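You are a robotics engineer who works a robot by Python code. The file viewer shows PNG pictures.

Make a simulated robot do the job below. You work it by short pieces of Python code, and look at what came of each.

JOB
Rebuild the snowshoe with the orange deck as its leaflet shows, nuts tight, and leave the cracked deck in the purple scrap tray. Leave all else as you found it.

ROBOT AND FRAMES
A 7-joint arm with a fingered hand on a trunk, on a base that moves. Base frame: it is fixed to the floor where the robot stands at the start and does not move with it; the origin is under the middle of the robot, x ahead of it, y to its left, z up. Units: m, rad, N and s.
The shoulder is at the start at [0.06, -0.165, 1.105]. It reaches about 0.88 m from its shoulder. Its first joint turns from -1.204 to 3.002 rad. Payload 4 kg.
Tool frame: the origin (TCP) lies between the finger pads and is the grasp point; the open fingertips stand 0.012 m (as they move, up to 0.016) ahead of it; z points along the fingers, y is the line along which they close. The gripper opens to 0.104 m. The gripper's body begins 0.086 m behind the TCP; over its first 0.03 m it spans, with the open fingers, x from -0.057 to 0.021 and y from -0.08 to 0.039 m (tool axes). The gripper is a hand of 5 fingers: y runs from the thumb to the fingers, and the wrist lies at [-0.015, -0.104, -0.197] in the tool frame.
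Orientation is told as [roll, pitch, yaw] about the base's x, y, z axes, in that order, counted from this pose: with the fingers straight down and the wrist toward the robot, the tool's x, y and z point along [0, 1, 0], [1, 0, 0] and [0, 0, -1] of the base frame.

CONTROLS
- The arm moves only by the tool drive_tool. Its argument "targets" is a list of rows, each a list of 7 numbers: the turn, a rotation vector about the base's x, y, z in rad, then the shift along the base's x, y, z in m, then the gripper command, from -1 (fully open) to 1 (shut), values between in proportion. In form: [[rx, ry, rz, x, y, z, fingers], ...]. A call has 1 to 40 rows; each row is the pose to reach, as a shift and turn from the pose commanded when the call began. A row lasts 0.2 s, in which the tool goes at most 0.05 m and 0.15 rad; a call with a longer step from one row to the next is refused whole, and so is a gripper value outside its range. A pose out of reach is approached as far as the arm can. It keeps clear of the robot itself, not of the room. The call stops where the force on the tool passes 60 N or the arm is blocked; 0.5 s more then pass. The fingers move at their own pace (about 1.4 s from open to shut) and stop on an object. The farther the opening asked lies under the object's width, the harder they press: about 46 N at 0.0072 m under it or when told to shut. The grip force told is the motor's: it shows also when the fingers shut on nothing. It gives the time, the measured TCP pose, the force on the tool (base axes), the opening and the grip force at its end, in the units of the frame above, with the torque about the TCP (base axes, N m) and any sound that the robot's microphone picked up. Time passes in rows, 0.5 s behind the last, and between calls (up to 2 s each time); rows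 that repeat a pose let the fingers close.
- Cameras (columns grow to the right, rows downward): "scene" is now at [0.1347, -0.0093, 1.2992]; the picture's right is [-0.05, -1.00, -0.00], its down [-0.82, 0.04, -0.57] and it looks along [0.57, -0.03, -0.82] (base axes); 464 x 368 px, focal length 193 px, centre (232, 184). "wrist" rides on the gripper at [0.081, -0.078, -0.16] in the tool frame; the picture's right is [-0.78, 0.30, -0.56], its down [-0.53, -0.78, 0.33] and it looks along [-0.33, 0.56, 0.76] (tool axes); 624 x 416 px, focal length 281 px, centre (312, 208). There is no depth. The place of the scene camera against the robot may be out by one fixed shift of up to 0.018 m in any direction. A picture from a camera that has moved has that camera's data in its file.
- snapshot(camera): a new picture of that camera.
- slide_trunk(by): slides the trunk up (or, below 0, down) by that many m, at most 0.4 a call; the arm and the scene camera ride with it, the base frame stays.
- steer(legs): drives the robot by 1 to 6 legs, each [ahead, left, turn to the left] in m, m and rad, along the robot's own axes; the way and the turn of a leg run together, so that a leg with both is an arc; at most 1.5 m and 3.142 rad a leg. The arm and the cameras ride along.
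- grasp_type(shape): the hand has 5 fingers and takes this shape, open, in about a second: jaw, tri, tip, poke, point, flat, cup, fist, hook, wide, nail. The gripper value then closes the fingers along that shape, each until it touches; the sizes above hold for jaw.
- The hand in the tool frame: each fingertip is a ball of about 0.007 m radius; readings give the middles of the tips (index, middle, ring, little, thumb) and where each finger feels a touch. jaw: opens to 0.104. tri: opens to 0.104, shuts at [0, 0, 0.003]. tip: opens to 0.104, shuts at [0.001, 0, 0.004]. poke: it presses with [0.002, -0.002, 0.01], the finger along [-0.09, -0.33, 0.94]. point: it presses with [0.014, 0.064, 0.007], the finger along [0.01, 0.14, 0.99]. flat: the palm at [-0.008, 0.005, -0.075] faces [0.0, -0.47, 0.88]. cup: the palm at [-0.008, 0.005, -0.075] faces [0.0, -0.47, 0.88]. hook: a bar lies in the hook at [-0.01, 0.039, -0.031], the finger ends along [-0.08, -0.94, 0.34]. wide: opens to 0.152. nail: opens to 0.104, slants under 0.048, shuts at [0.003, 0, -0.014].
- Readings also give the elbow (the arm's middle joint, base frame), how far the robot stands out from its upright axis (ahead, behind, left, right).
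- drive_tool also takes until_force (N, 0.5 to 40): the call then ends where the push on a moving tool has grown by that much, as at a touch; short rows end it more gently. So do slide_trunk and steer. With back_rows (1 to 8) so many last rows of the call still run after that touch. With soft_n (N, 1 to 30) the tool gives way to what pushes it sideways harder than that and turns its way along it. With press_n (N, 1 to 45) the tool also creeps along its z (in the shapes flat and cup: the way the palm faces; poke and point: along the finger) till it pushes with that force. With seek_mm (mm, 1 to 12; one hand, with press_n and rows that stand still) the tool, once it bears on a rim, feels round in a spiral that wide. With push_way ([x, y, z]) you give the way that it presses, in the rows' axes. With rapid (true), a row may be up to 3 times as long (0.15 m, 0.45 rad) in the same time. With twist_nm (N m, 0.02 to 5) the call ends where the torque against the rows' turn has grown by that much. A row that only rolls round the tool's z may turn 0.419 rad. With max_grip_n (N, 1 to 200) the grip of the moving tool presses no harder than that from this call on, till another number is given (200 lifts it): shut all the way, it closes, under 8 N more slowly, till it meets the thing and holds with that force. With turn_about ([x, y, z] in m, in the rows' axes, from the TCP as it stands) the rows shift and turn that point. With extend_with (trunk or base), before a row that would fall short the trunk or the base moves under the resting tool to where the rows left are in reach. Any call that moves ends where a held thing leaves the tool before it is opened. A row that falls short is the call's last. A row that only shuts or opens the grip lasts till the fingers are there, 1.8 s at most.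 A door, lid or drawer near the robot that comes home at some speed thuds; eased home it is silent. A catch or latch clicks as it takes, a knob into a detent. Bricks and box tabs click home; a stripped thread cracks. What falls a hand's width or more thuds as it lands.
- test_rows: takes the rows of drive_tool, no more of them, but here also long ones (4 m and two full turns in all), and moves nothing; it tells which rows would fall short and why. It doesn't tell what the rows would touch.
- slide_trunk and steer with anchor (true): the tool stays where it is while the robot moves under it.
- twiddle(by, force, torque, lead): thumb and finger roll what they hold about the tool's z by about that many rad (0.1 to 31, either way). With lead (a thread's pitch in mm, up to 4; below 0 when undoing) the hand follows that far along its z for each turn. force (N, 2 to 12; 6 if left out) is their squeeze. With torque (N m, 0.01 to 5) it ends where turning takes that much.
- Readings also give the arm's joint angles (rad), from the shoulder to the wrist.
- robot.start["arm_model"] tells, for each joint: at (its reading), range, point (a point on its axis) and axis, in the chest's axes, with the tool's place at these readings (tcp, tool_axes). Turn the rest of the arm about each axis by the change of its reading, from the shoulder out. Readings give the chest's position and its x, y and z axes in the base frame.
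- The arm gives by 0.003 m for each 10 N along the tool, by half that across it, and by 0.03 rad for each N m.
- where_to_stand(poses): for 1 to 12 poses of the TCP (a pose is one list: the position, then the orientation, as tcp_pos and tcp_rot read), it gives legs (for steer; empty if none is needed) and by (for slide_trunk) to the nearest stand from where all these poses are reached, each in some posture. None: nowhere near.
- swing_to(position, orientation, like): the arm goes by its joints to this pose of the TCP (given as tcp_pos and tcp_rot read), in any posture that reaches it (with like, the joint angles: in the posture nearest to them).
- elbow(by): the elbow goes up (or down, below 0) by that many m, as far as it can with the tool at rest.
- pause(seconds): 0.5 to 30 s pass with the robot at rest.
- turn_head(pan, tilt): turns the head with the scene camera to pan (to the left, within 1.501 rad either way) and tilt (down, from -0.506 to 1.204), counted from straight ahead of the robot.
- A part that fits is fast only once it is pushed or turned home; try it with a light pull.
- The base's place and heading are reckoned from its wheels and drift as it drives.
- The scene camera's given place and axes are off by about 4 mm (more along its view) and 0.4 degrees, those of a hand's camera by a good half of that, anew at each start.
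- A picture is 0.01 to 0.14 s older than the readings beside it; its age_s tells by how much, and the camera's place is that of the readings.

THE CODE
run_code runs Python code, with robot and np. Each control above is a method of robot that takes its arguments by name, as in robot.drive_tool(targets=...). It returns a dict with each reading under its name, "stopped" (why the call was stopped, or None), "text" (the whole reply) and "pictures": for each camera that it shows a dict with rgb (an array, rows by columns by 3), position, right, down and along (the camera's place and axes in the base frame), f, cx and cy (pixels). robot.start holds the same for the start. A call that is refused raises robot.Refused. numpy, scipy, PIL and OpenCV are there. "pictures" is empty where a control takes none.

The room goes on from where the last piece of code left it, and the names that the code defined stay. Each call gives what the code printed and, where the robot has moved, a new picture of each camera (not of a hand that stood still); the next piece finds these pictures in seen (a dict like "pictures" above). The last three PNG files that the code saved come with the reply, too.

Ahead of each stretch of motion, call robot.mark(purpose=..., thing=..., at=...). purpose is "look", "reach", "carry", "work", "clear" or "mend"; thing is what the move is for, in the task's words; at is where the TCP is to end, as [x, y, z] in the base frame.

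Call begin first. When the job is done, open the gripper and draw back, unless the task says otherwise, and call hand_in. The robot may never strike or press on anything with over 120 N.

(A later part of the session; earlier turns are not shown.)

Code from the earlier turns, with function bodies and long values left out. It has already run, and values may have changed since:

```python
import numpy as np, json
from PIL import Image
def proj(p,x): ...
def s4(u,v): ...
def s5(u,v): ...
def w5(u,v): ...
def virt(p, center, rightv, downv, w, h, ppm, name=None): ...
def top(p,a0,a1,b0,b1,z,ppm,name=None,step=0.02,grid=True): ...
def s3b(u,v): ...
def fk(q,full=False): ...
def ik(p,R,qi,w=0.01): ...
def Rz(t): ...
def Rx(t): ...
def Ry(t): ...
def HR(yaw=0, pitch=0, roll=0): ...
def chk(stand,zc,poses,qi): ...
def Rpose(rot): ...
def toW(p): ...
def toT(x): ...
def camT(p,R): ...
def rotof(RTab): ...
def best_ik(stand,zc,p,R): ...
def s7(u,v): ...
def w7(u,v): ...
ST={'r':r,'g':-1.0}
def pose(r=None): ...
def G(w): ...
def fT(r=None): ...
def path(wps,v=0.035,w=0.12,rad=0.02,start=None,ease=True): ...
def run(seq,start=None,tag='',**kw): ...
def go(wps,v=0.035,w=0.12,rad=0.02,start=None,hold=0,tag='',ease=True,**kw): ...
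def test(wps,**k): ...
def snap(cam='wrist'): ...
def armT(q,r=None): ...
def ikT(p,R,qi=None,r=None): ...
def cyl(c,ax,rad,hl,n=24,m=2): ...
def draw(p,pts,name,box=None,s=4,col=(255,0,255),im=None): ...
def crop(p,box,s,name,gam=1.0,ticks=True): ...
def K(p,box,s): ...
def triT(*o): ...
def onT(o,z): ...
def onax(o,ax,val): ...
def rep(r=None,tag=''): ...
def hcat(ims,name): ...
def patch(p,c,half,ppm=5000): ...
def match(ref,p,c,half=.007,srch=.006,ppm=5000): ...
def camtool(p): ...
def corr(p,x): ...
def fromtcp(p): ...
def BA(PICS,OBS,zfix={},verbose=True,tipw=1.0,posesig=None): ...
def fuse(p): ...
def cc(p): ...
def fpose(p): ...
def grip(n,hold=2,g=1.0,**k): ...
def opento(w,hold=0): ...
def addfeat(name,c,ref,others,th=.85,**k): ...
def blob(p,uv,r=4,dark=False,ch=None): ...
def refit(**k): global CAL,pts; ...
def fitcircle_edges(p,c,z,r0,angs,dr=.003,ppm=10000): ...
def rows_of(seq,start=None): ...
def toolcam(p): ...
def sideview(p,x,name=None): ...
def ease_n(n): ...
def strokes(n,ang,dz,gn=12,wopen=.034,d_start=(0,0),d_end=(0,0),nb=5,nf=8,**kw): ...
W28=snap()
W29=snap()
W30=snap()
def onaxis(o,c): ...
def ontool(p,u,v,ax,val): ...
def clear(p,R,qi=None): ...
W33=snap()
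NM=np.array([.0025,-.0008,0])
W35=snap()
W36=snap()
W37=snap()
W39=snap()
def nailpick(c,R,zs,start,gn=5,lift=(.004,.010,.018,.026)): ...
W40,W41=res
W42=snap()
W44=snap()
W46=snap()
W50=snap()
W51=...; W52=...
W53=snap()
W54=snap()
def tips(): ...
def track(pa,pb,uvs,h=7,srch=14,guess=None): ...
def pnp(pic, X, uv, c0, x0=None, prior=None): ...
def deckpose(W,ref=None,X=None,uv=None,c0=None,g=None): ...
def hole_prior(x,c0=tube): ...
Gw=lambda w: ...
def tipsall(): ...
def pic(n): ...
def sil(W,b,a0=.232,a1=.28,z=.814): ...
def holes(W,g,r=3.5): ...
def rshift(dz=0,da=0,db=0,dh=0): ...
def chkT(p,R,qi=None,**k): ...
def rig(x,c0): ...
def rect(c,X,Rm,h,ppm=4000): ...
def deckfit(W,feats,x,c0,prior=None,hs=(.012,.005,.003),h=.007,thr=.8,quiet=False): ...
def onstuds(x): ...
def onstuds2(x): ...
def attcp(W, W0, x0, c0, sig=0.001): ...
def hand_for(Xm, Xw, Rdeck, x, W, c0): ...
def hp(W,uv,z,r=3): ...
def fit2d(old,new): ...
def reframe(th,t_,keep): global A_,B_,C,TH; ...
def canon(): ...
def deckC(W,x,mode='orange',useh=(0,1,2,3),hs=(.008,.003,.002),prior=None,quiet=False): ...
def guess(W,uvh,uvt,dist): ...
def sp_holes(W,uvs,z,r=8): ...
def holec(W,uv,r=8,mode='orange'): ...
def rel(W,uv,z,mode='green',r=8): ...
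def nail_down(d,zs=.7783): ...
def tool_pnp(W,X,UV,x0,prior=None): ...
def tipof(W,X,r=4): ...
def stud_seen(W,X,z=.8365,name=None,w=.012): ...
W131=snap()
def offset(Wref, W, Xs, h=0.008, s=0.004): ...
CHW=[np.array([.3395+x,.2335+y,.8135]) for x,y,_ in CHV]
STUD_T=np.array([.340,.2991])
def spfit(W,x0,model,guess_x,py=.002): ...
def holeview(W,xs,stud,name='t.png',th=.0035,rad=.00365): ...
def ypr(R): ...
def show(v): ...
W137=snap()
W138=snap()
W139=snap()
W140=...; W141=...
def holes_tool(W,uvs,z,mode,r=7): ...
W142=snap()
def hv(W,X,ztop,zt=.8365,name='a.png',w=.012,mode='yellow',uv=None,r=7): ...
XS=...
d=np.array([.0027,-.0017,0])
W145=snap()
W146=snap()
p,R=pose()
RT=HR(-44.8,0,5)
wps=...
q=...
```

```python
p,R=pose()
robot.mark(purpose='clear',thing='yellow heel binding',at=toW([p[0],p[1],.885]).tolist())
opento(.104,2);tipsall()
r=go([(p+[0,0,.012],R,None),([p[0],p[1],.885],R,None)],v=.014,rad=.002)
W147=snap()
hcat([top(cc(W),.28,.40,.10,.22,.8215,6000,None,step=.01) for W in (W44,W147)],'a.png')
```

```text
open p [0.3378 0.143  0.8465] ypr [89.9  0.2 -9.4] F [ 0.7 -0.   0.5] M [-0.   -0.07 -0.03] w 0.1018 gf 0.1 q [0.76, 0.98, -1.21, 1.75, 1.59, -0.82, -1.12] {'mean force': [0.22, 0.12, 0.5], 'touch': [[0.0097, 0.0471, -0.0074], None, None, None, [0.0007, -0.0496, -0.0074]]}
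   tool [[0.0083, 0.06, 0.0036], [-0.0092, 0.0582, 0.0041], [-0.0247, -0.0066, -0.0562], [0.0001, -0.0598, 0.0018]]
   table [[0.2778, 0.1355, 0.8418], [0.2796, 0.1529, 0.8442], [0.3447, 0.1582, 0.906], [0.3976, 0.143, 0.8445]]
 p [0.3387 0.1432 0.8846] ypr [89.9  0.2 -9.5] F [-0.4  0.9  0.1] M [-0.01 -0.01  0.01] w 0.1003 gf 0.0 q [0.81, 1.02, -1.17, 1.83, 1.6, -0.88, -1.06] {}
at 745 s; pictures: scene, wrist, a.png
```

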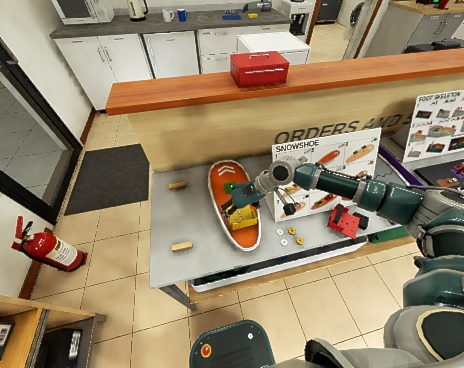

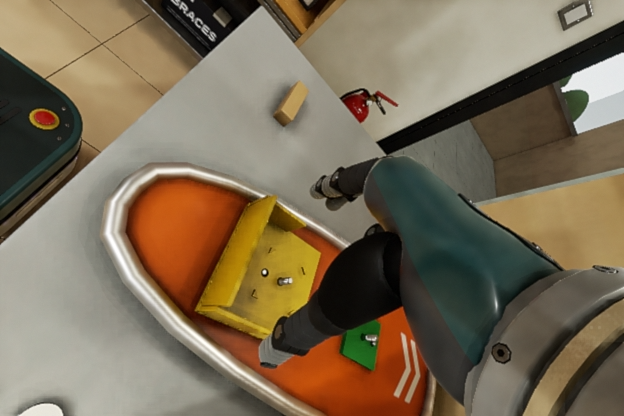

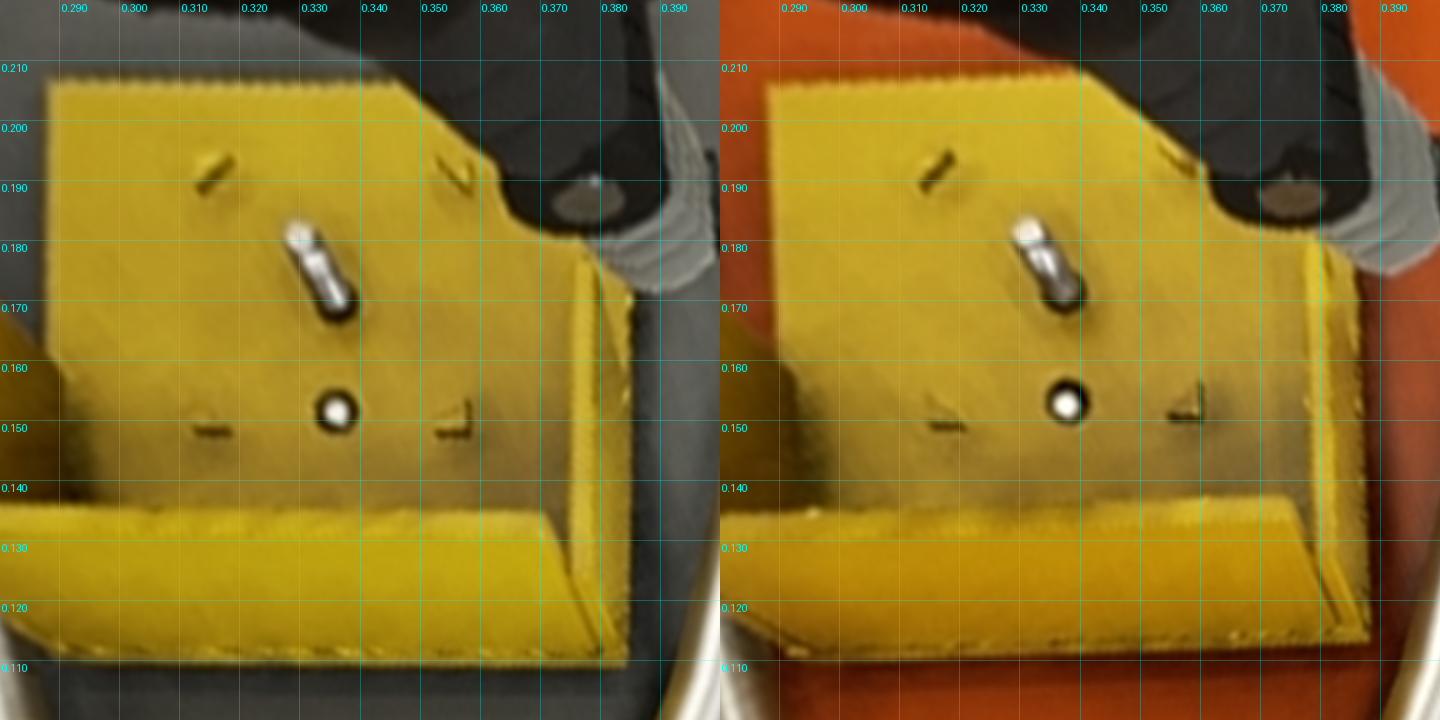

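```python
p,R=pose()
RT=HR(-44.8,0,5)
robot.mark(purpose='reach',thing='red toe binding',at=toW([.7035,.0545,.831]).tolist())
wps=[([p[0],p[1]-.005,.90],R,-1),([.36,.08,.915],HR(70,0,-8),None),([.50,.04,.925],HR(15,0,-2),None),([.69,.05,.915],HR(-42,0,5),None),([.7021,.0558,.895],RT,None)]
r=go(wps,v=.04,w=.13)
r=go([([.7021,.0558,.872],RT,None)],v=.01,start=ST['cmd']);tipsall()
W148=snap()
hcat([top(cc(W),.62,.80,-.04,.14,.806,4000,None,step=.01) for W in (W54,W148)],'a.png')
```

```text
p [0.7017 0.0535 0.895 ] ypr [-44.6  -0.3   5.1] F [-0.  -0.3  0.5] M [-0.01 -0.01  0.02] w 0.1003 gf 0.1 q [0.7, 1.73, -1.4, 1.96, 0.5, -0.7, 1.78] {}
 p [0.7002 0.0547 0.8714] ypr [-44.5  -0.1   4.9] F [ 0.2 -0.5  0.4] M [ 0.02 -0.    0.  ] w 0.1003 gf 0.1 q [0.68, 1.68, -1.44, 1.92, 0.42, -0.69, 1.85] {}
   tool [[0.0083, 0.06, 0.0036], [-0.0092, 0.0582, 0.0041], [-0.0251, -0.0076, -0.0552], [0.0007, -0.0598, 0.0013]]
   table [[0.7362, 0.1035, 0.8684], [0.7473, 0.09, 0.8664], [0.7161, 0.0286, 0.9243], [0.6577, 0.0127, 0.8703]]
at 751 s; pictures: scene, wrist, a.png
```

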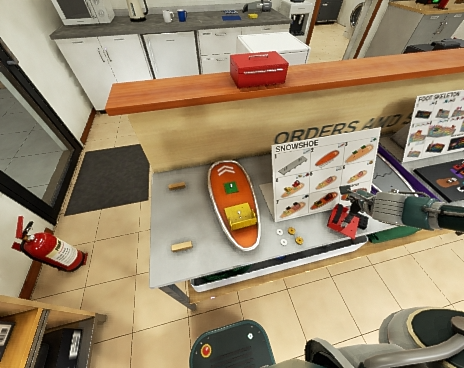

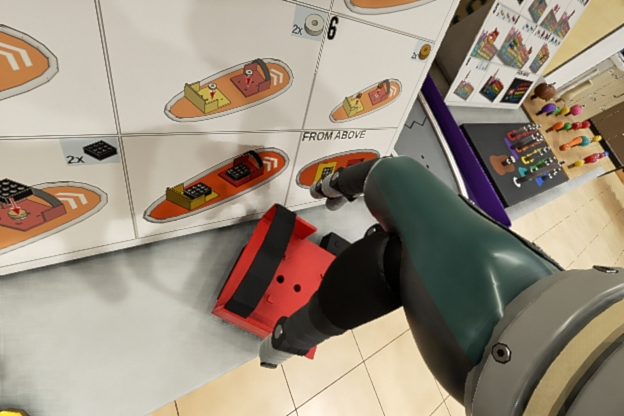

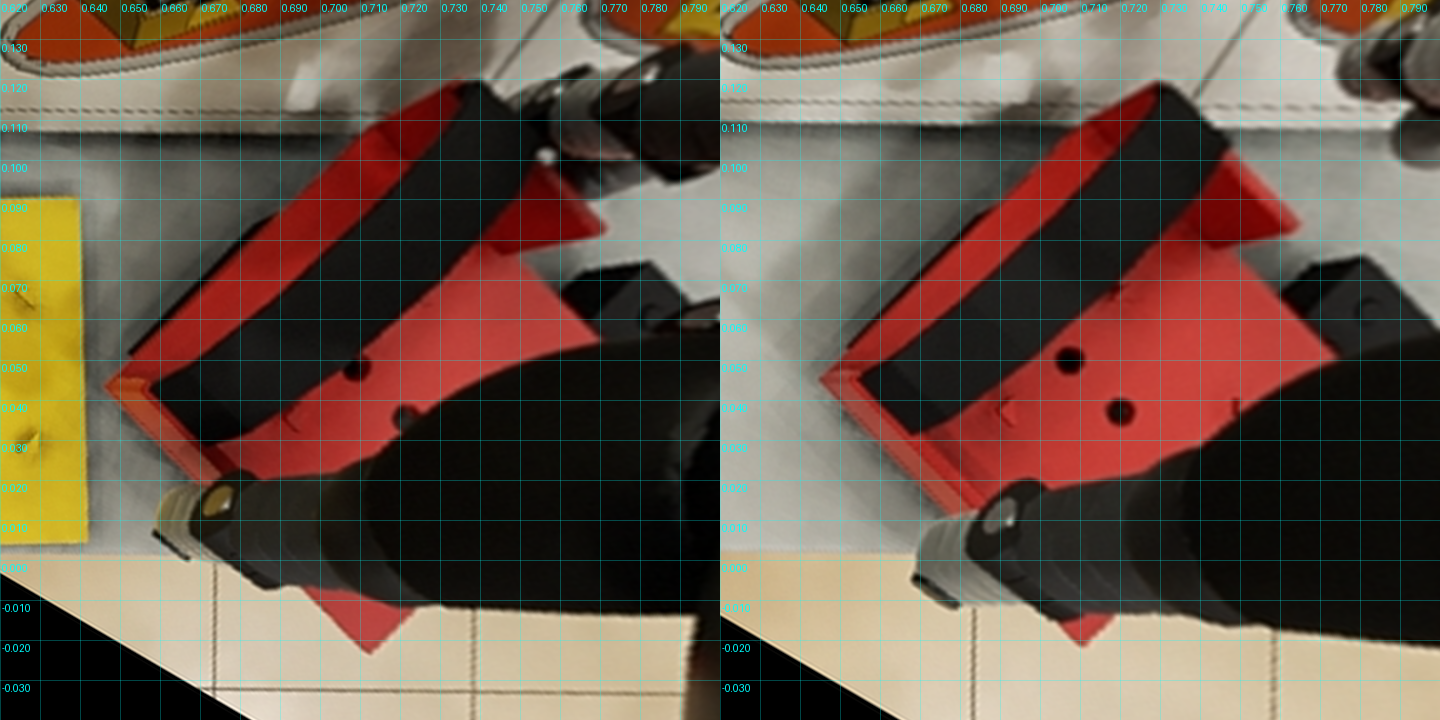

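```python
p,R=pose();pf=fpose(W148)[0];print(pf)
t=np.array([.7025,.0549])+(p-pf)[:2]
RT=HR(-44.8,0,5)
r=go([([*t,.855],RT,None),([*t,.831],RT,None)],v=.008,rad=.002,until_force=3)
if not r['stopped'] or pose()[0][2]<.834:
    W149a=snap()
    grip(20,hold=2);tipsall()
    W149=snap()
    p,R=pose()
    robot.mark(purpose='carry',thing='red toe binding',at=toW([.3402,.324,.8471]).tolist())
    r=go([(p+[0,-.001,.012],R,None),(p+[0,-.004,.035],R,None)],v=.014,rad=.002)
    W150=snap()
    hcat([Image.fromarray(W149['rgb']),Image.fromarray(W150['rgb'])],'c.png')
```

```text
[0.70010722 0.05458193 0.87111148]
 p [0.7034 0.0555 0.8312] ypr [-45.1   0.2   5.2] F [-0.1  0.4 -1. ] M [ 0.01 -0.    0.  ] w 0.1003 gf 0.0 q [0.64, 1.59, -1.48, 1.83, 0.29, -0.66, 1.98] {}
grip p [0.7033 0.0552 0.8312] ypr [-45.1   0.1   5.2] F [-0.4  0.1  0.6] M [-0.04  0.06 -0.04] w 0.0928 gf 19.6 q [0.64, 1.59, -1.48, 1.83, 0.29, -0.66, 1.97] {'mean force': [-0.08, 0.03, 0.53], 'touch': [[0.0083, 0.0476, -0.0015], [-0.0084, 0.048, 0.0036], None, None, [-0.0002, -0.0487, -0.0044]]}
   tool [[0.0086, 0.0537, 0.0039], [-0.0089, 0.0528, 0.0044], [-0.0248, -0.0071, -0.0601], [-0.0007, -0.0546, 0.0027]]
   table [[0.7351, 0.0994, 0.8282], [0.7467, 0.0865, 0.8261], [0.7195, 0.0288, 0.8888], [0.665, 0.0163, 0.8283]]
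 p [0.704  0.0518 0.8655] ypr [-45.1   0.2   5.2] F [ 0.5  0.4 -1.4] M [ 0.01  0.01 -0.02] w 0.0928 gf 20.4 q [0.66, 1.68, -1.44, 1.92, 0.38, -0.67, 1.9] {'touch': [[0.009, 0.0481, -0.0013], [-0.0095, 0.0486, 0.0037], None, None, [0.0, -0.0482, -0.0042]]}
at 756 s; pictures: scene, wrist, c.png
```

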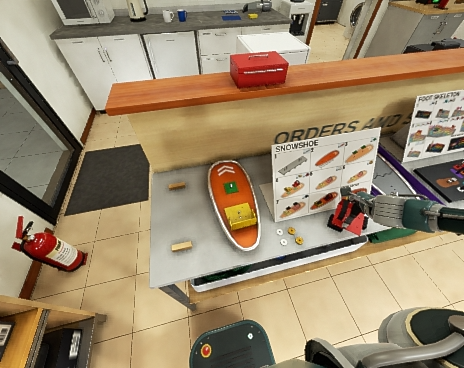

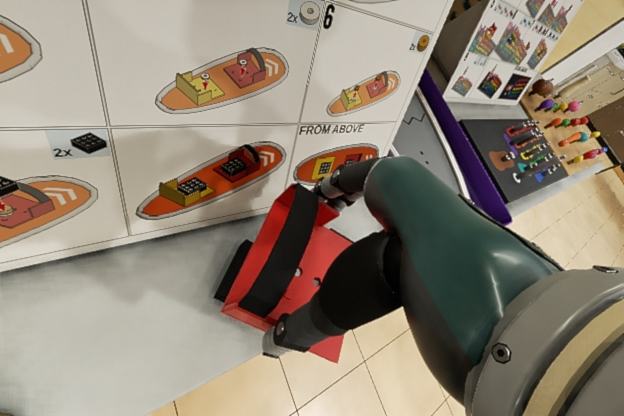

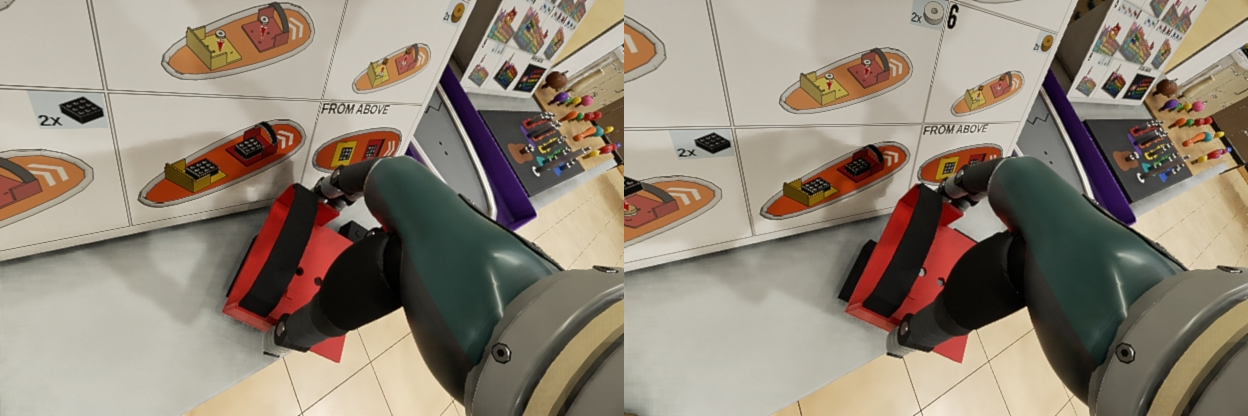

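```python
hcat([crop(W,(280,250,340,300),10,None,gam=.7) for W in (W149,W150)],'a.png')
print(np.round(CHW,4), STUD_T)
p,R=pose()
RT=HR(-90,0,5.2)
wps=[([.66,.04,.912],HR(-45,0,5.2),None),([.41,.045,.922],HR(-45,0,5.2),None),([.35,.15,.918],HR(-55,0,5.2),None),([.340,.27,.897],HR(-82,0,5.2),None),([.340,.3245,.886],RT,None)]
q=np.array(ST['r']['joint angles'])
for s in path(wps,v=.035,w=.12)[::2]:
    c=clear(s[0],s[1],q);q=np.array(c['q']);print(s[0].round(3),ypr(s[1]),c)
print(clear([.340,.3245,.847],RT,q))
test(wps+[([.340,.3245,.847],RT,None)],v=.035,w=.12)
```

```text
[[0.3055 0.386  0.8135]
 [0.3395 0.4055 0.8135]
 [0.3735 0.386  0.8135]
 [0.3055 0.41   0.8135]
 [0.3395 0.4295 0.8135]
 [0.3735 0.41   0.8135]] [0.34   0.2991]
[0.695 0.049 0.875] [-45.    0.2   5.2] {'err': 0.0, 'leaf': 0.15, 'slab': 0.327, 'q': [0.66, 1.69, -1.43, 1.94, 0.39, -0.69, 1.89], 'm': 0.57}
[0.644 0.04  0.912] [-45.    0.    5.2] {'err': 0.0, 'leaf': 0.176, 'slab': 0.326, 'q': [0.69, 1.74, -1.39, 2.15, 0.43, -0.85, 1.89], 'm': 0.36}
[0.578 0.042 0.915] [-45.    0.    5.2] {'err': 0.0, 'leaf': 0.176, 'slab': 0.324, 'q': [0.7, 1.64, -1.37, 2.29, 0.38, -1.09, 1.97], 'm': 0.22}
[0.511 0.043 0.918] [-45.    0.    5.2] {'err': 0.0, 'leaf': 0.186, 'slab': 0.322, 'q': [0.72, 1.47, -1.36, 2.39, 0.36, -1.35, 2.03], 'm': 0.12}
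[0.444 0.044 0.921] [-45.    0.    5.2] {'err': 0.0, 'leaf': 0.209, 'slab': 0.32, 'q': [0.74, 1.25, -1.37, 2.44, 0.34, -1.62, 2.08], 'm': 0.07}
[0.394 0.073 0.921] [-47.7   0.    5.2] {'err': 0.0, 'leaf': 0.202, 'slab': 0.288, 'q': [0.8, 1.01, -1.35, 2.36, 0.38, -1.81, 2.11], 'm': 0.16}
[0.361 0.131 0.919] [-53.2   0.    5.2] {'err': 0.0, 'leaf': 0.178, 'slab': 0.22, 'q': [0.87, 0.8, -1.31, 2.14, 0.44, -1.89, 2.12], 'm': 0.11}
[0.347 0.19  0.911] [-63.9   0.    5.2] {'err': 0.0, 'leaf': 0.156, 'slab': 0.147, 'q': [0.91, 0.64, -1.27, 1.87, 0.47, -1.94, 2.17], 'm': 0.07}
[0.342 0.248 0.901] [-77.1   0.    5.2] {'err': 0.0, 'leaf': 0.145, 'slab': 0.086, 'q': [0.97, 0.47, -1.23, 1.53, 0.48, -1.95, 2.23], 'm': 0.06}
[0.34  0.311 0.889] [-88.    0.    5.2] {'err': 0.0, 'leaf': 0.141, 'slab': 0.068, 'q': [1.05, 0.28, -1.2, 1.1, 0.48, -1.87, 2.24], 'm': 0.14}
{'err': 0.0, 'leaf': 0.141, 'slab': 0.088, 'q': [1.03, 0.19, -1.22, 0.88, 0.45, -1.74, 2.24], 'm': 0.27}
every row is in reach
fingertips at the last pose, as now bent (base frame): [[0.744, 0.034, 0.845], [0.747, 0.016, 0.843], [0.693, -0.014, 0.911], [0.695, -0.026, 0.915], [0.639, 0.009, 0.845]]
at 756 s; pictures: scene, wrist, a.png
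```

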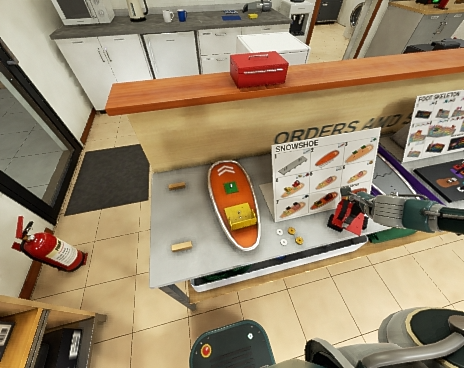

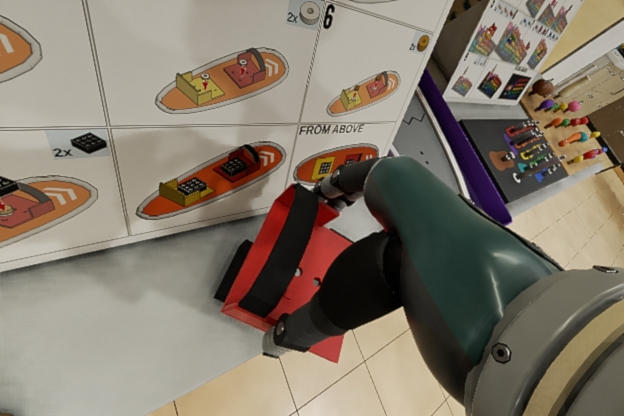

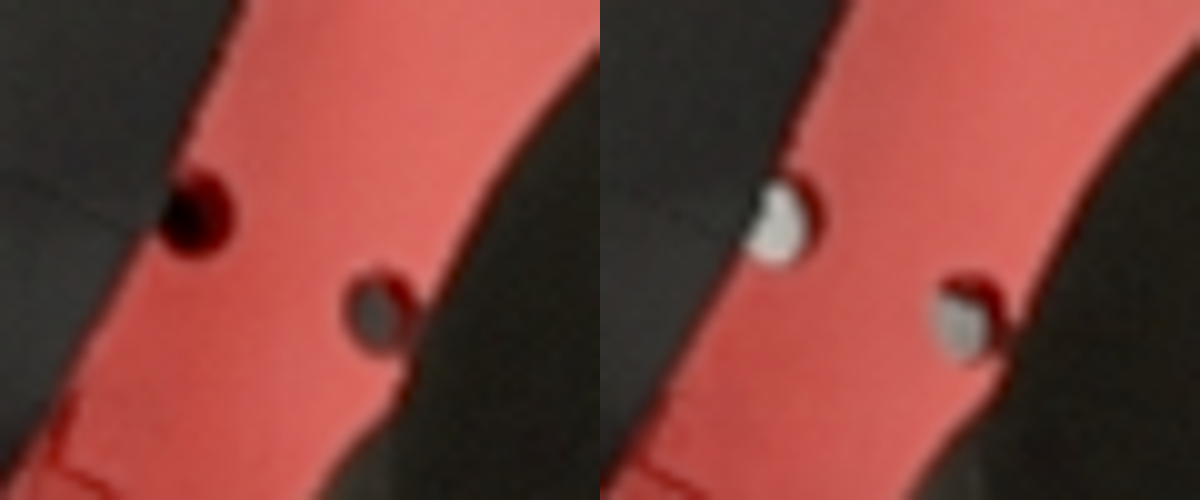

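```python
def tool_at(W,uv,dz):
    p,R=fpose(W);X=onT((cc(W),*uv),p[2]-dz);return R.T@(X-p)
h0=tool_at(W149,(318.1,281.2),.0256);HT=tool_at(W150,(316.9,281.7),.0271);HTp=tool_at(W150,(298.4,271.8),.0271);print(h0.round(4),HT.round(4),HTp.round(4))
RT=HR(-90,0,5.2)
tgt=np.array([.3397,.2991,.8215])-RT@HT;print(tgt,tgt+RT@HTp)
wps=[([.66,.04,.912],HR(-45,0,5.2),None),([.41,.05,.92],HR(-45,0,5.2),None),([.35,.15,.918],HR(-55,0,5.2),None),([.340,.27,.897],HR(-82,0,5.2),None),([tgt[0],tgt[1],.888],RT,None)]
r=go(wps,v=.035,w=.12)
r=go([([tgt[0],tgt[1],.875],RT,None)],v=.004,start=ST['cmd'],hold=1)
W151=snap()
D=offset(W131,W151,CHW);D=offset(W137,W151,CHW);offset(W131,W137,CHW)
p,R=fpose(W151);print('hole',p+R@HT,p+R@HTp)
crop(W151,(280,250,340,300),12,'a.png',gam=.6)
```

```text
[-0.0277  0.0007  0.0232] [-0.0276  0.0004  0.0247] [-0.0101  0.0007  0.0263]
[0.33928615 0.3243616  0.84858843] [0.33993905 0.3166369  0.82149157]
 p [0.3405 0.325  0.8894] ypr [-89.9  -0.2   4.9] F [ 0.   0.9 -0.6] M [ 0.05 -0.02  0.01] w 0.0923 gf 19.5 q [1.06, 0.24, -1.18, 1.01, 0.46, -1.86, 2.23] {'touch': [[0.0085, 0.0471, -0.0004], [-0.0089, 0.0468, 0.004], None, None, [0.0003, -0.0494, -0.0026]]}
 p [0.3377 0.3238 0.8759] ypr [-89.8  -0.2   4.9] F [-0.4 -0.4 -0.3] M [-0.04  0.02  0.01] w 0.0921 gf 19.8 q [1.04, 0.23, -1.18, 0.99, 0.45, -1.83, 2.23] {'touch': [[0.0091, 0.0466, -0.0003], [-0.0094, 0.047, 0.0044], None, None, [-0.0003, -0.0489, -0.0034]]}
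offsets mm [[-1.1, 0.1], [-1.1, 0.1], [-1.0, 0.1], [-1.1, 0.1], [-1.0, 0.2], [-0.9, 0.1]]
offsets mm [[-0.6, 0.1], [-0.6, 0.0], [-0.7, 0.1], [-0.5, 0.1], [-0.5, 0.0], [-0.6, -0.1]]
offsets mm [[-0.5, 0.0], [-0.4, 0.1], [-0.4, 0.1], [-0.5, 0.1], [-0.5, 0.2], [-0.4, 0.2]]
hole [0.33759736 0.29815622 0.84889061] [0.33778813 0.31569356 0.84881717]
at 762 s; pictures: scene, wrist, a.png
```

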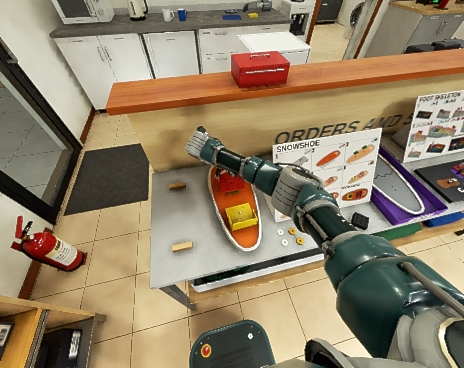

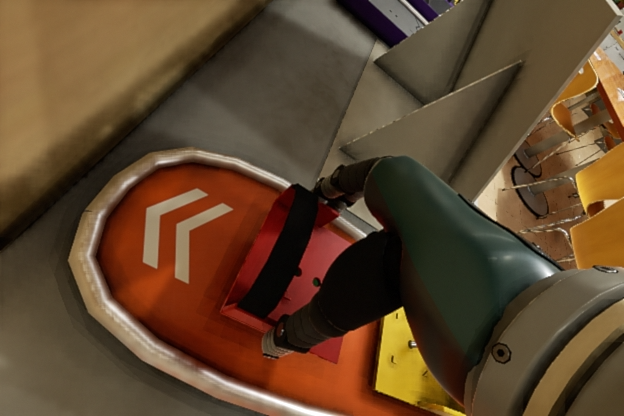

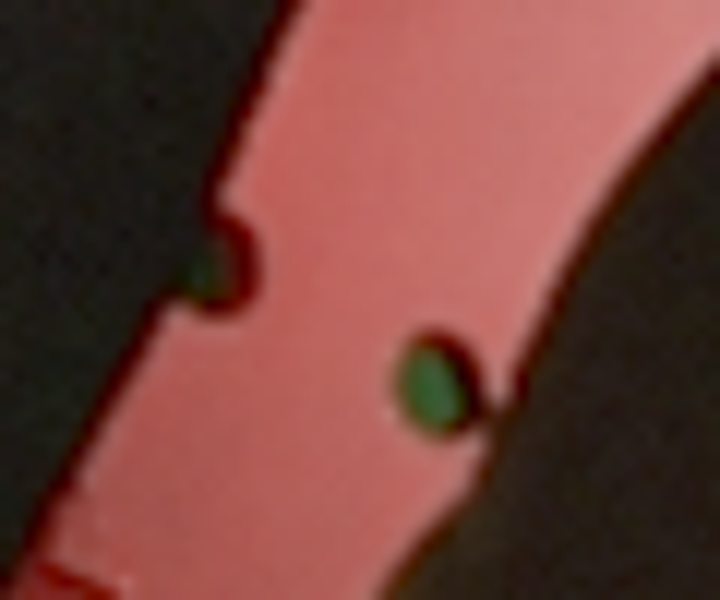

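```python
p,R=pose()
r=go([(p+[.0009,.0011,-.003],R,None),(p+[.0009,.0011,-.0062],R,None)],v=.003,rad=.001,until_force=3)
W152=snap()
D=offset(W137,W152,CHW)
print(triT if 0 else '', onT((cc(W137),*blob(W137,(305,269.5),3,dark=False)),.8365))
p,R=fpose(W152);print('hole',p+R@HT)
hcat([crop(W152,(295,260,335,300),14,None,gam=.6),stud_seen(W137,(.3393,.2992)),stud_seen(W152,(.3393,.2992))],'a.png')
```

```text
p [0.3391 0.3258 0.8701] ypr [-89.8  -0.2   4.9] F [-0.1 -0.1 -0.6] M [-0.03  0.02  0.03] w 0.0922 gf 19.5 q [1.04, 0.22, -1.18, 0.97, 0.45, -1.82, 2.23] {'touch': [[0.0096, 0.0472, 0.0003], [-0.009, 0.0466, 0.0042], None, None, [0.0, -0.0492, -0.0039]]}
offsets mm [[0.0, 0.4], [0.0, 0.2], [0.0, 0.4], [0.2, 0.2], [0.1, 0.1], [0.0, 0.2]]
 [0.3397 0.2975 0.8365]
hole [0.33892458 0.29990227 0.84313985]
at 763 s; pictures: scene, wrist, a.png
```

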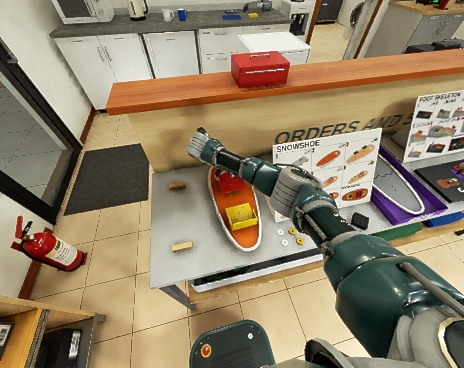

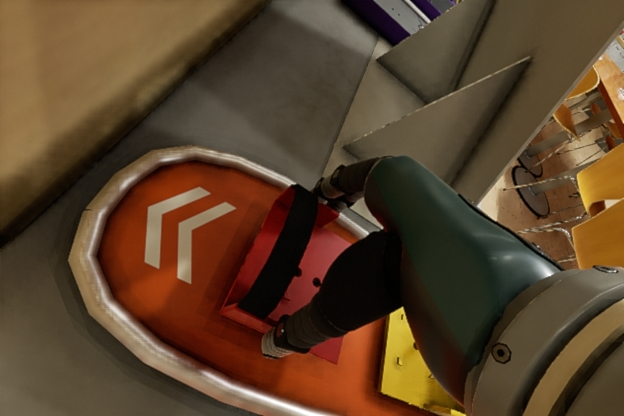

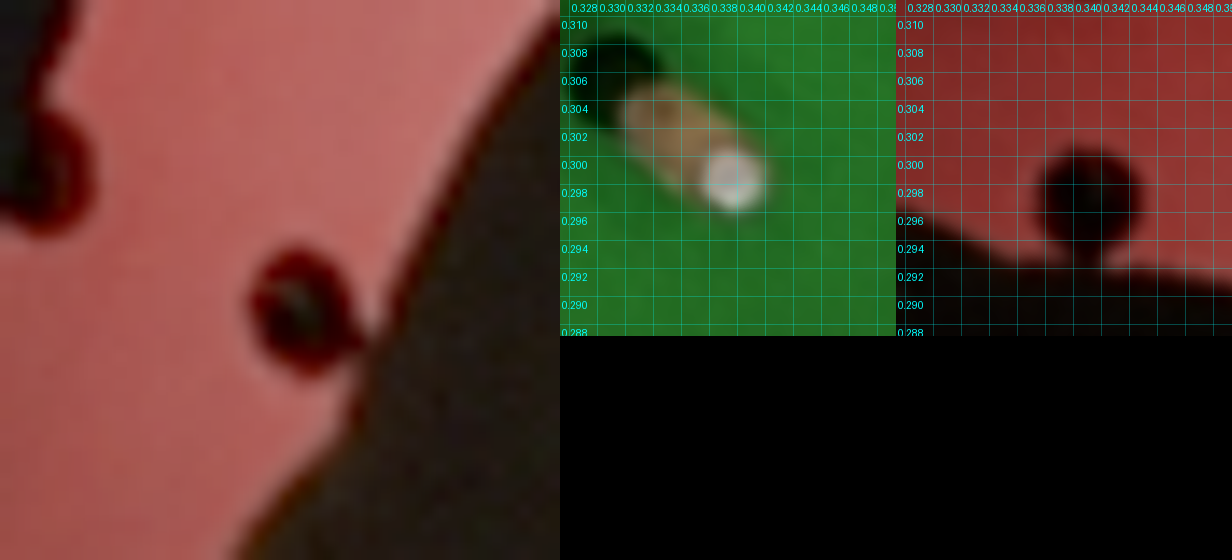

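```python
p,R=pose()
r=go([(p+[.0005,0,-.002],R,None),(p+[.0005,0,-.011],R,None)],v=.002,rad=.0005,until_force=3)
W153=snap()
D=offset(W137,W153,CHW)
p,R=fpose(W153);print('hole',p+R@HT,p+R@HTp)
hcat([crop(W153,(290,260,335,300),14,None,gam=.6),stud_seen(W153,(.3393,.2992))],'a.png')
```

```text
p [0.3403 0.3248 0.8589] ypr [-89.8  -0.2   4.9] F [ 0.1  0.1 -1.3] M [ 0.    0.   -0.02] w 0.0921 gf 20.1 q [1.03, 0.21, -1.19, 0.95, 0.44, -1.79, 2.23] {'touch': [[0.0088, 0.0464, 0.0001], [-0.0089, 0.0457, 0.0034], None, None, [-0.0001, -0.049, -0.0037]]}
offsets mm [[1.1, 0.5], [1.2, 0.6], [1.2, 0.6], [1.4, 0.6], [1.4, 0.5], [1.2, 0.5]]
hole [0.34064383 0.29910594 0.83172712] [0.34082657 0.31664339 0.83166051]
at 765 s; pictures: scene, wrist, a.png
```

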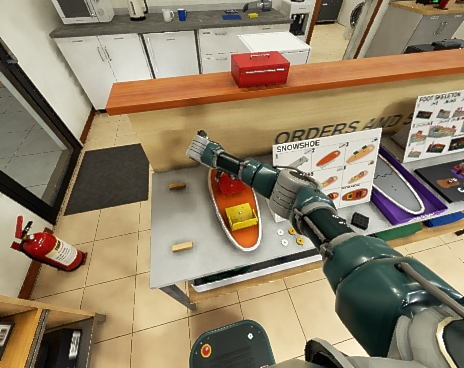

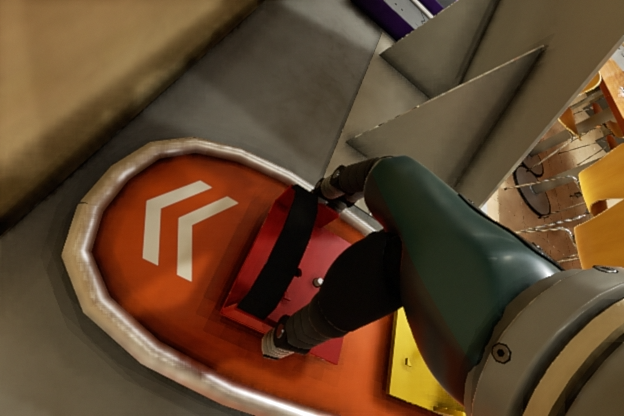

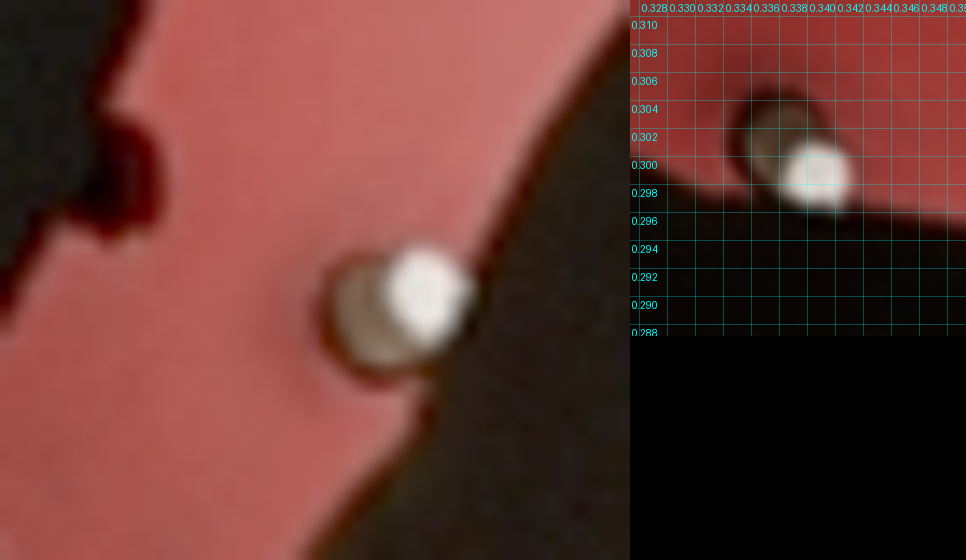

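```python
p,R=pose()
r=go([(p+[0,.0003,-.004],R,None),([p[0],p[1]+.0003,.8460],R,None)],v=.003,rad=.0005,until_force=4)
W154=snap()
hcat([top(cc(W),.30,.38,.27,.35,.8215,8000,None,step=.01) for W in (W51,W154)],'a.png')
```

```text
p [0.3414 0.3257 0.8477] ypr [-89.8  -0.1   4.9] F [-0.5  0.1  4.1] M [-0.03  0.01  0.  ] w 0.0916 gf 20.0 q [1.02, 0.2, -1.19, 0.91, 0.43, -1.76, 2.23] {'touch': [[0.0088, 0.0471, 0.0002], [-0.0088, 0.0466, 0.0039], None, None, [-0.0003, -0.0486, -0.003]]}
at 766 s; pictures: scene, wrist, a.png
```

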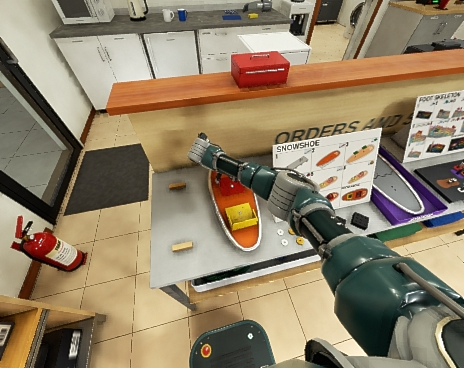

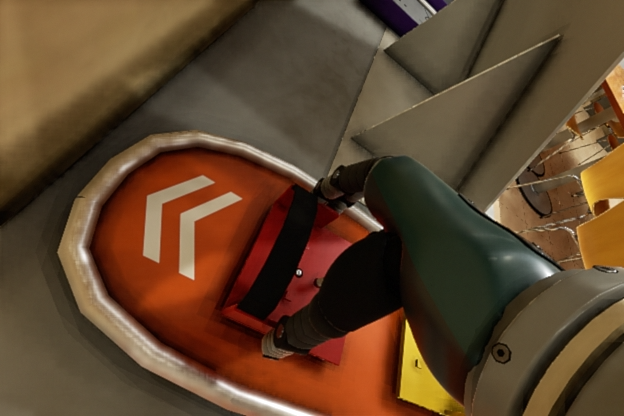

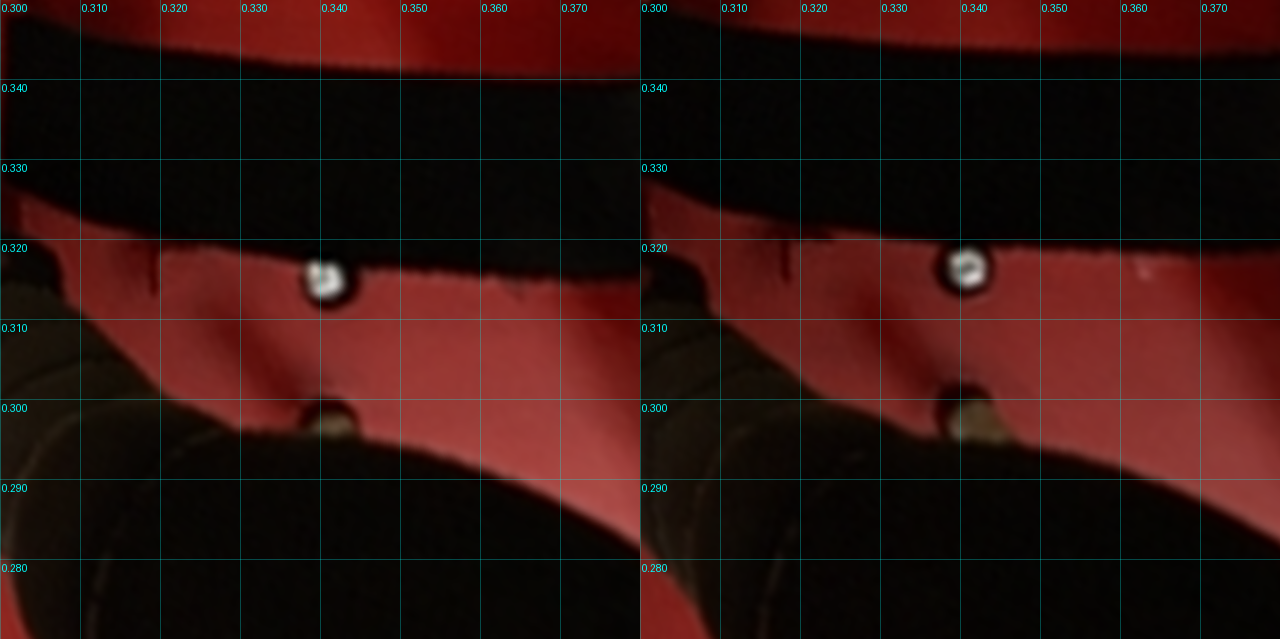

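```python
p,R=pose()
robot.mark(purpose='clear',thing='red toe binding',at=toW([p[0],p[1],.885]).tolist())
opento(.104,2);tipsall()
r=go([(p+[0,0,.012],R,None),([p[0],p[1],.885],R,None)],v=.014,rad=.002)
W155=snap()
hcat([top(cc(W),.28,.40,.25,.37,.8215,6000,None,step=.01) for W in (W50,W155)],'a.png')
for i in range(28,44):
    n='W%d'%i
    if n in globals():
        W=globals()[n];p_,R_=fpose(W);print(n,p_.round(4),ypr(R_),W['r']['width'],W['r']['shape'],W['r'].get('touch'))
print(NM)
```

```text
open p [0.3414 0.3254 0.8474] ypr [-89.8  -0.2   4.9] F [-0.2  0.2 -0.6] M [-0.04  0.02  0.03] w 0.0943 gf 0.1 q [1.02, 0.19, -1.19, 0.9, 0.43, -1.76, 2.23] {'mean force': [0.12, -0.36, 1.3]}
   tool [[0.0081, 0.059, 0.0013], [-0.0095, 0.0594, 0.0045], [-0.0251, -0.0061, -0.056], [-0.0001, -0.0597, 0.0011]]
   table [[0.4004, 0.3338, 0.8466], [0.4008, 0.3165, 0.8419], [0.3355, 0.2956, 0.9011], [0.2817, 0.3252, 0.8465]]
 p [0.3388 0.3264 0.883 ] ypr [-89.8  -0.2   4.9] F [-0.  -0.3 -0.1] M [-0.03  0.   -0.01] w 0.0944 gf 0.1 q [1.06, 0.23, -1.2, 0.99, 0.47, -1.84, 2.23] {}
W28 [0.3385 0.2982 0.8396] [-46.2   0.3  -0.3] 0.0197 tip [[-0.0003, 0.0118, 0.0042], None, None, None, [0.0009, -0.0124, 0.0031]]
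W29 [0.3381 0.2971 0.8477] [-45.9   0.3  -0.3] 0.0193 tip [[0.0016, 0.0123, 0.0038], None, None, None, [-0.0008, -0.0131, 0.0033]]
W30 [0.5159 0.0667 0.7928] [-44.9   0.1   0.1] 0.0199 tip [[0.0014, 0.0119, 0.0031], None, None, None, [-0.0014, -0.014, 0.0028]]
W31 [0.3379 0.1678 0.894 ] [59.8  0.1  0. ] 0.0967 nail None
W32 [0.3359 0.1707 0.8441] [69.9  0.2  0.4] 0.035 nail None
W33 [0.3367 0.172  0.8336] [25.2 -0.4 -0. ] 0.0303 nail None
W34 [0.3385 0.1702 0.8151] [24.8 -0.  -0.3] 0.0308 nail [[0.0064, 0.0184, -0.0065], None, None, None, [0.0001, -0.025, -0.0081]]
W35 [0.3388 0.1699 0.8159] [24.7  0.1 -0.3] 0.0184 nail [[0.0027, 0.0117, -0.0103], None, None, None, [0.0042, -0.0122, -0.0122]]
W36 [0.3393 0.1697 0.8408] [24.7  0.  -0.2] 0.0171 nail [[0.0014, 0.0111, -0.0087], None, None, None, [0.0035, -0.0117, -0.0069]]
W37 [0.4734 0.0356 0.775 ] [ 0.1 -0.   0.1] 0.0169 nail [[0.0007, 0.0112, -0.0094], None, None, None, [0.0025, -0.0106, -0.0091]]
W38 [0.4733 0.0355 0.7751] [ 0.1 -0.   0.1] 0.0316 nail None
W39 [0.3386 0.2932 0.8404] [-90.1  -0.2  -0. ] 0.0306 nail None
W40 [0.3417 0.2994 0.8158] [-90.    0.4  -0.1] 0.0184 nail [[0.0024, 0.0086, -0.0068], None, None, None, [0.0004, -0.0177, -0.0079]]
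W41 [0.3412 0.2963 0.8404] [-90.    0.4  -0.1] 0.0165 nail [[-0.0012, 0.0088, -0.0081], None, None, None, [0.0003, -0.0136, -0.0079]]
W42 [0.4733 0.0779 0.7745] [-45.1   0.1   0.1] 0.0172 nail [[0.0008, 0.0088, -0.0078], None, None, None, [-0.0004, -0.0144, -0.0081]]
W43 [0.473  0.0778 0.7744] [-45.1   0.2   0.2] 0.0372 nail [[0.0051, 0.0234, -0.006], None, None, None, None]
[ 0.0025 -0.0008  0.    ]
at 770 s; pictures: scene, wrist, a.png
```

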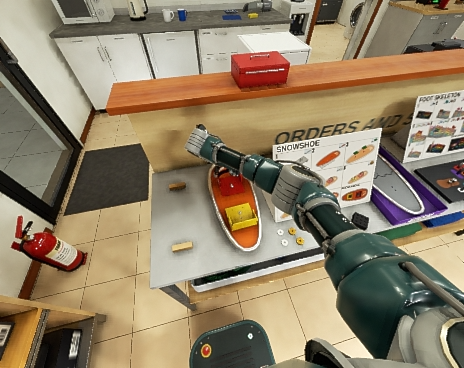

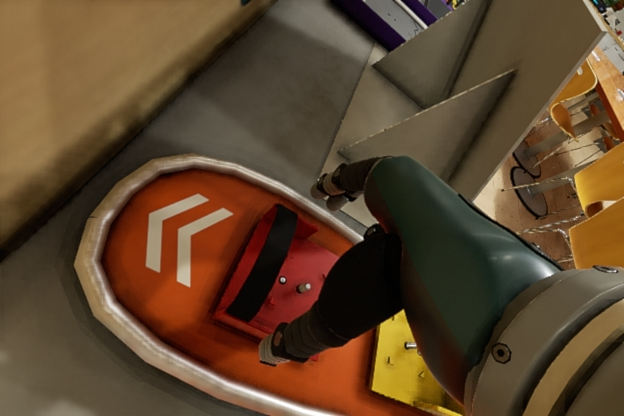

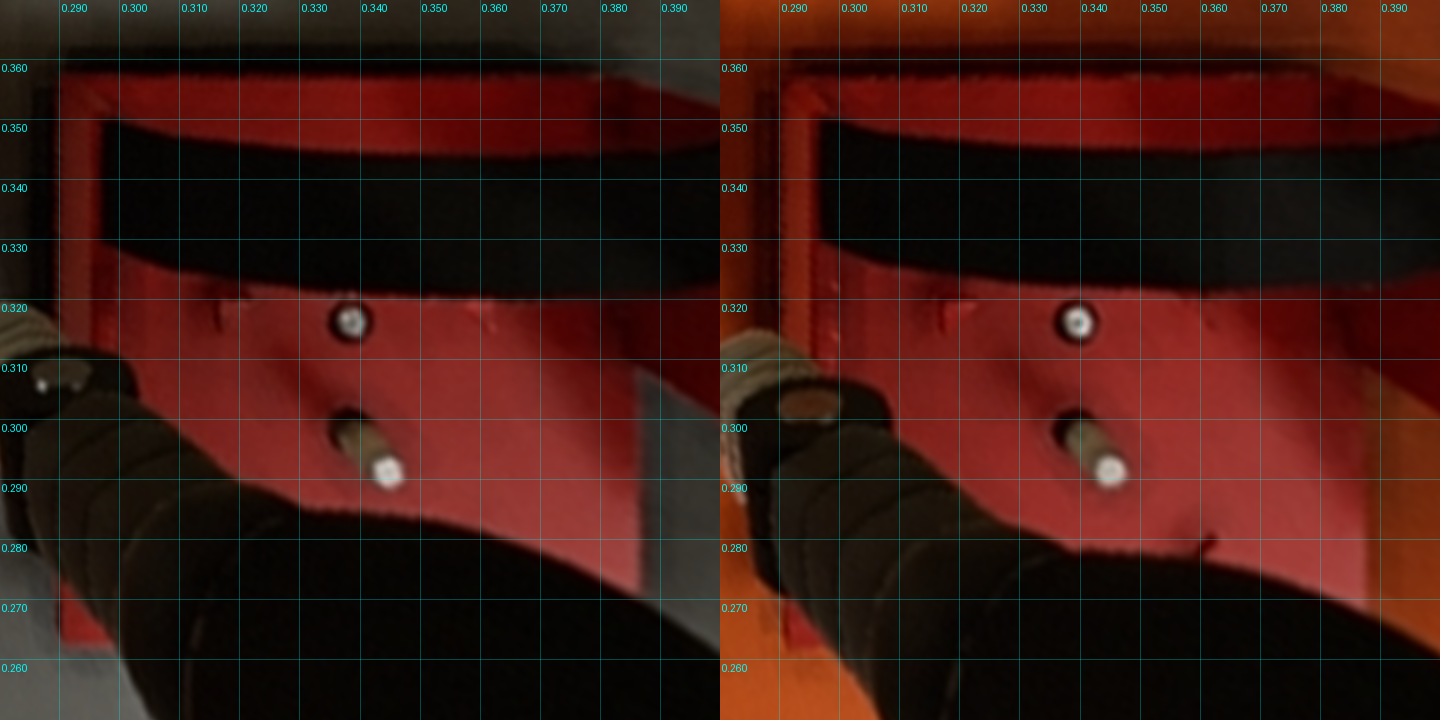

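```python
def grid(ims,nc,name):
    w,h=ims[0].size;nr=(len(ims)+nc-1)//nc;o=Image.new('RGB',(w*nc,h*nr))
    for i,im in enumerate(ims): o.paste(im,(w*(i%nc),h*(i//nc)))
    o.save(name)
grid([crop(W,(250,190,390,330),3,None,gam=.8) for W in (W33,W35,W36,W37,W39,W40,W41,W42)],4,'a.png')
grid([crop(W,(250,190,390,330),3,None,gam=.8) for W in (W28,W29,W30)],4,'b.png')
hcat([top(cc(W),.44,.55,.0,.11,.7855,6000,None,step=.01) for W in (W138,W141)],'c.png')
for W in (W138,W139,W140,W141):
    c=cc(W)
    for X in [(.474,.0354),(.470,.077)]:
        uv=proj(c,toW([*X,.7855]));print(onT((c,*holec(W,uv,11,'grey')),.7855),end=' ')
    print()
print('tri',[ (triT([(cc(W),*holec(W,proj(cc(W),toW([*X,.7855])),11,'grey')) for W in (W138,W139,W140,W141)])) for X in [(.474,.0354),(.470,.077)]])
```

```text
[0.471  0.0351 0.7855] [0.4722 0.0755 0.7855] 
[0.4704 0.035  0.7855] [0.4714 0.0754 0.7855] 
[0.4712 0.0343 0.7855] [0.4723 0.0745 0.7855] 
[0.4713 0.0359 0.7855] [0.4724 0.0762 0.7855] 
Traceback (most recent call last):
  File "code215", line 13, in <module>
    print('tri',[ (triT([(cc(W),*holec(W,proj(cc(W),toW([*X,.7855])),11,'grey')) for W in (W138,W139,W140,W141)])) for X in [(.474,.0354),(.470,.077)]])
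                   ~~~~^^^^^^^^^^^^^^^^^^^^^^^^^^^^^^^^^^^^^^^^^^^^^^^^^^^^^^^^^^^^^^^^^^^^^^^^^^^^^^^^^^^^^^^^^^
  File "code28", line 3, in triT
    def triT(*o): x,e=tri(*o);return toT(x).round(4),e
                      ~~~^^^^
  File "code2", line 7, in tri
    for p,u,v in obs:
        ^^^^^
ValueError: too many values to unpack (expected 3)
at 770 s; pictures: a.png, b.png, c.png
```

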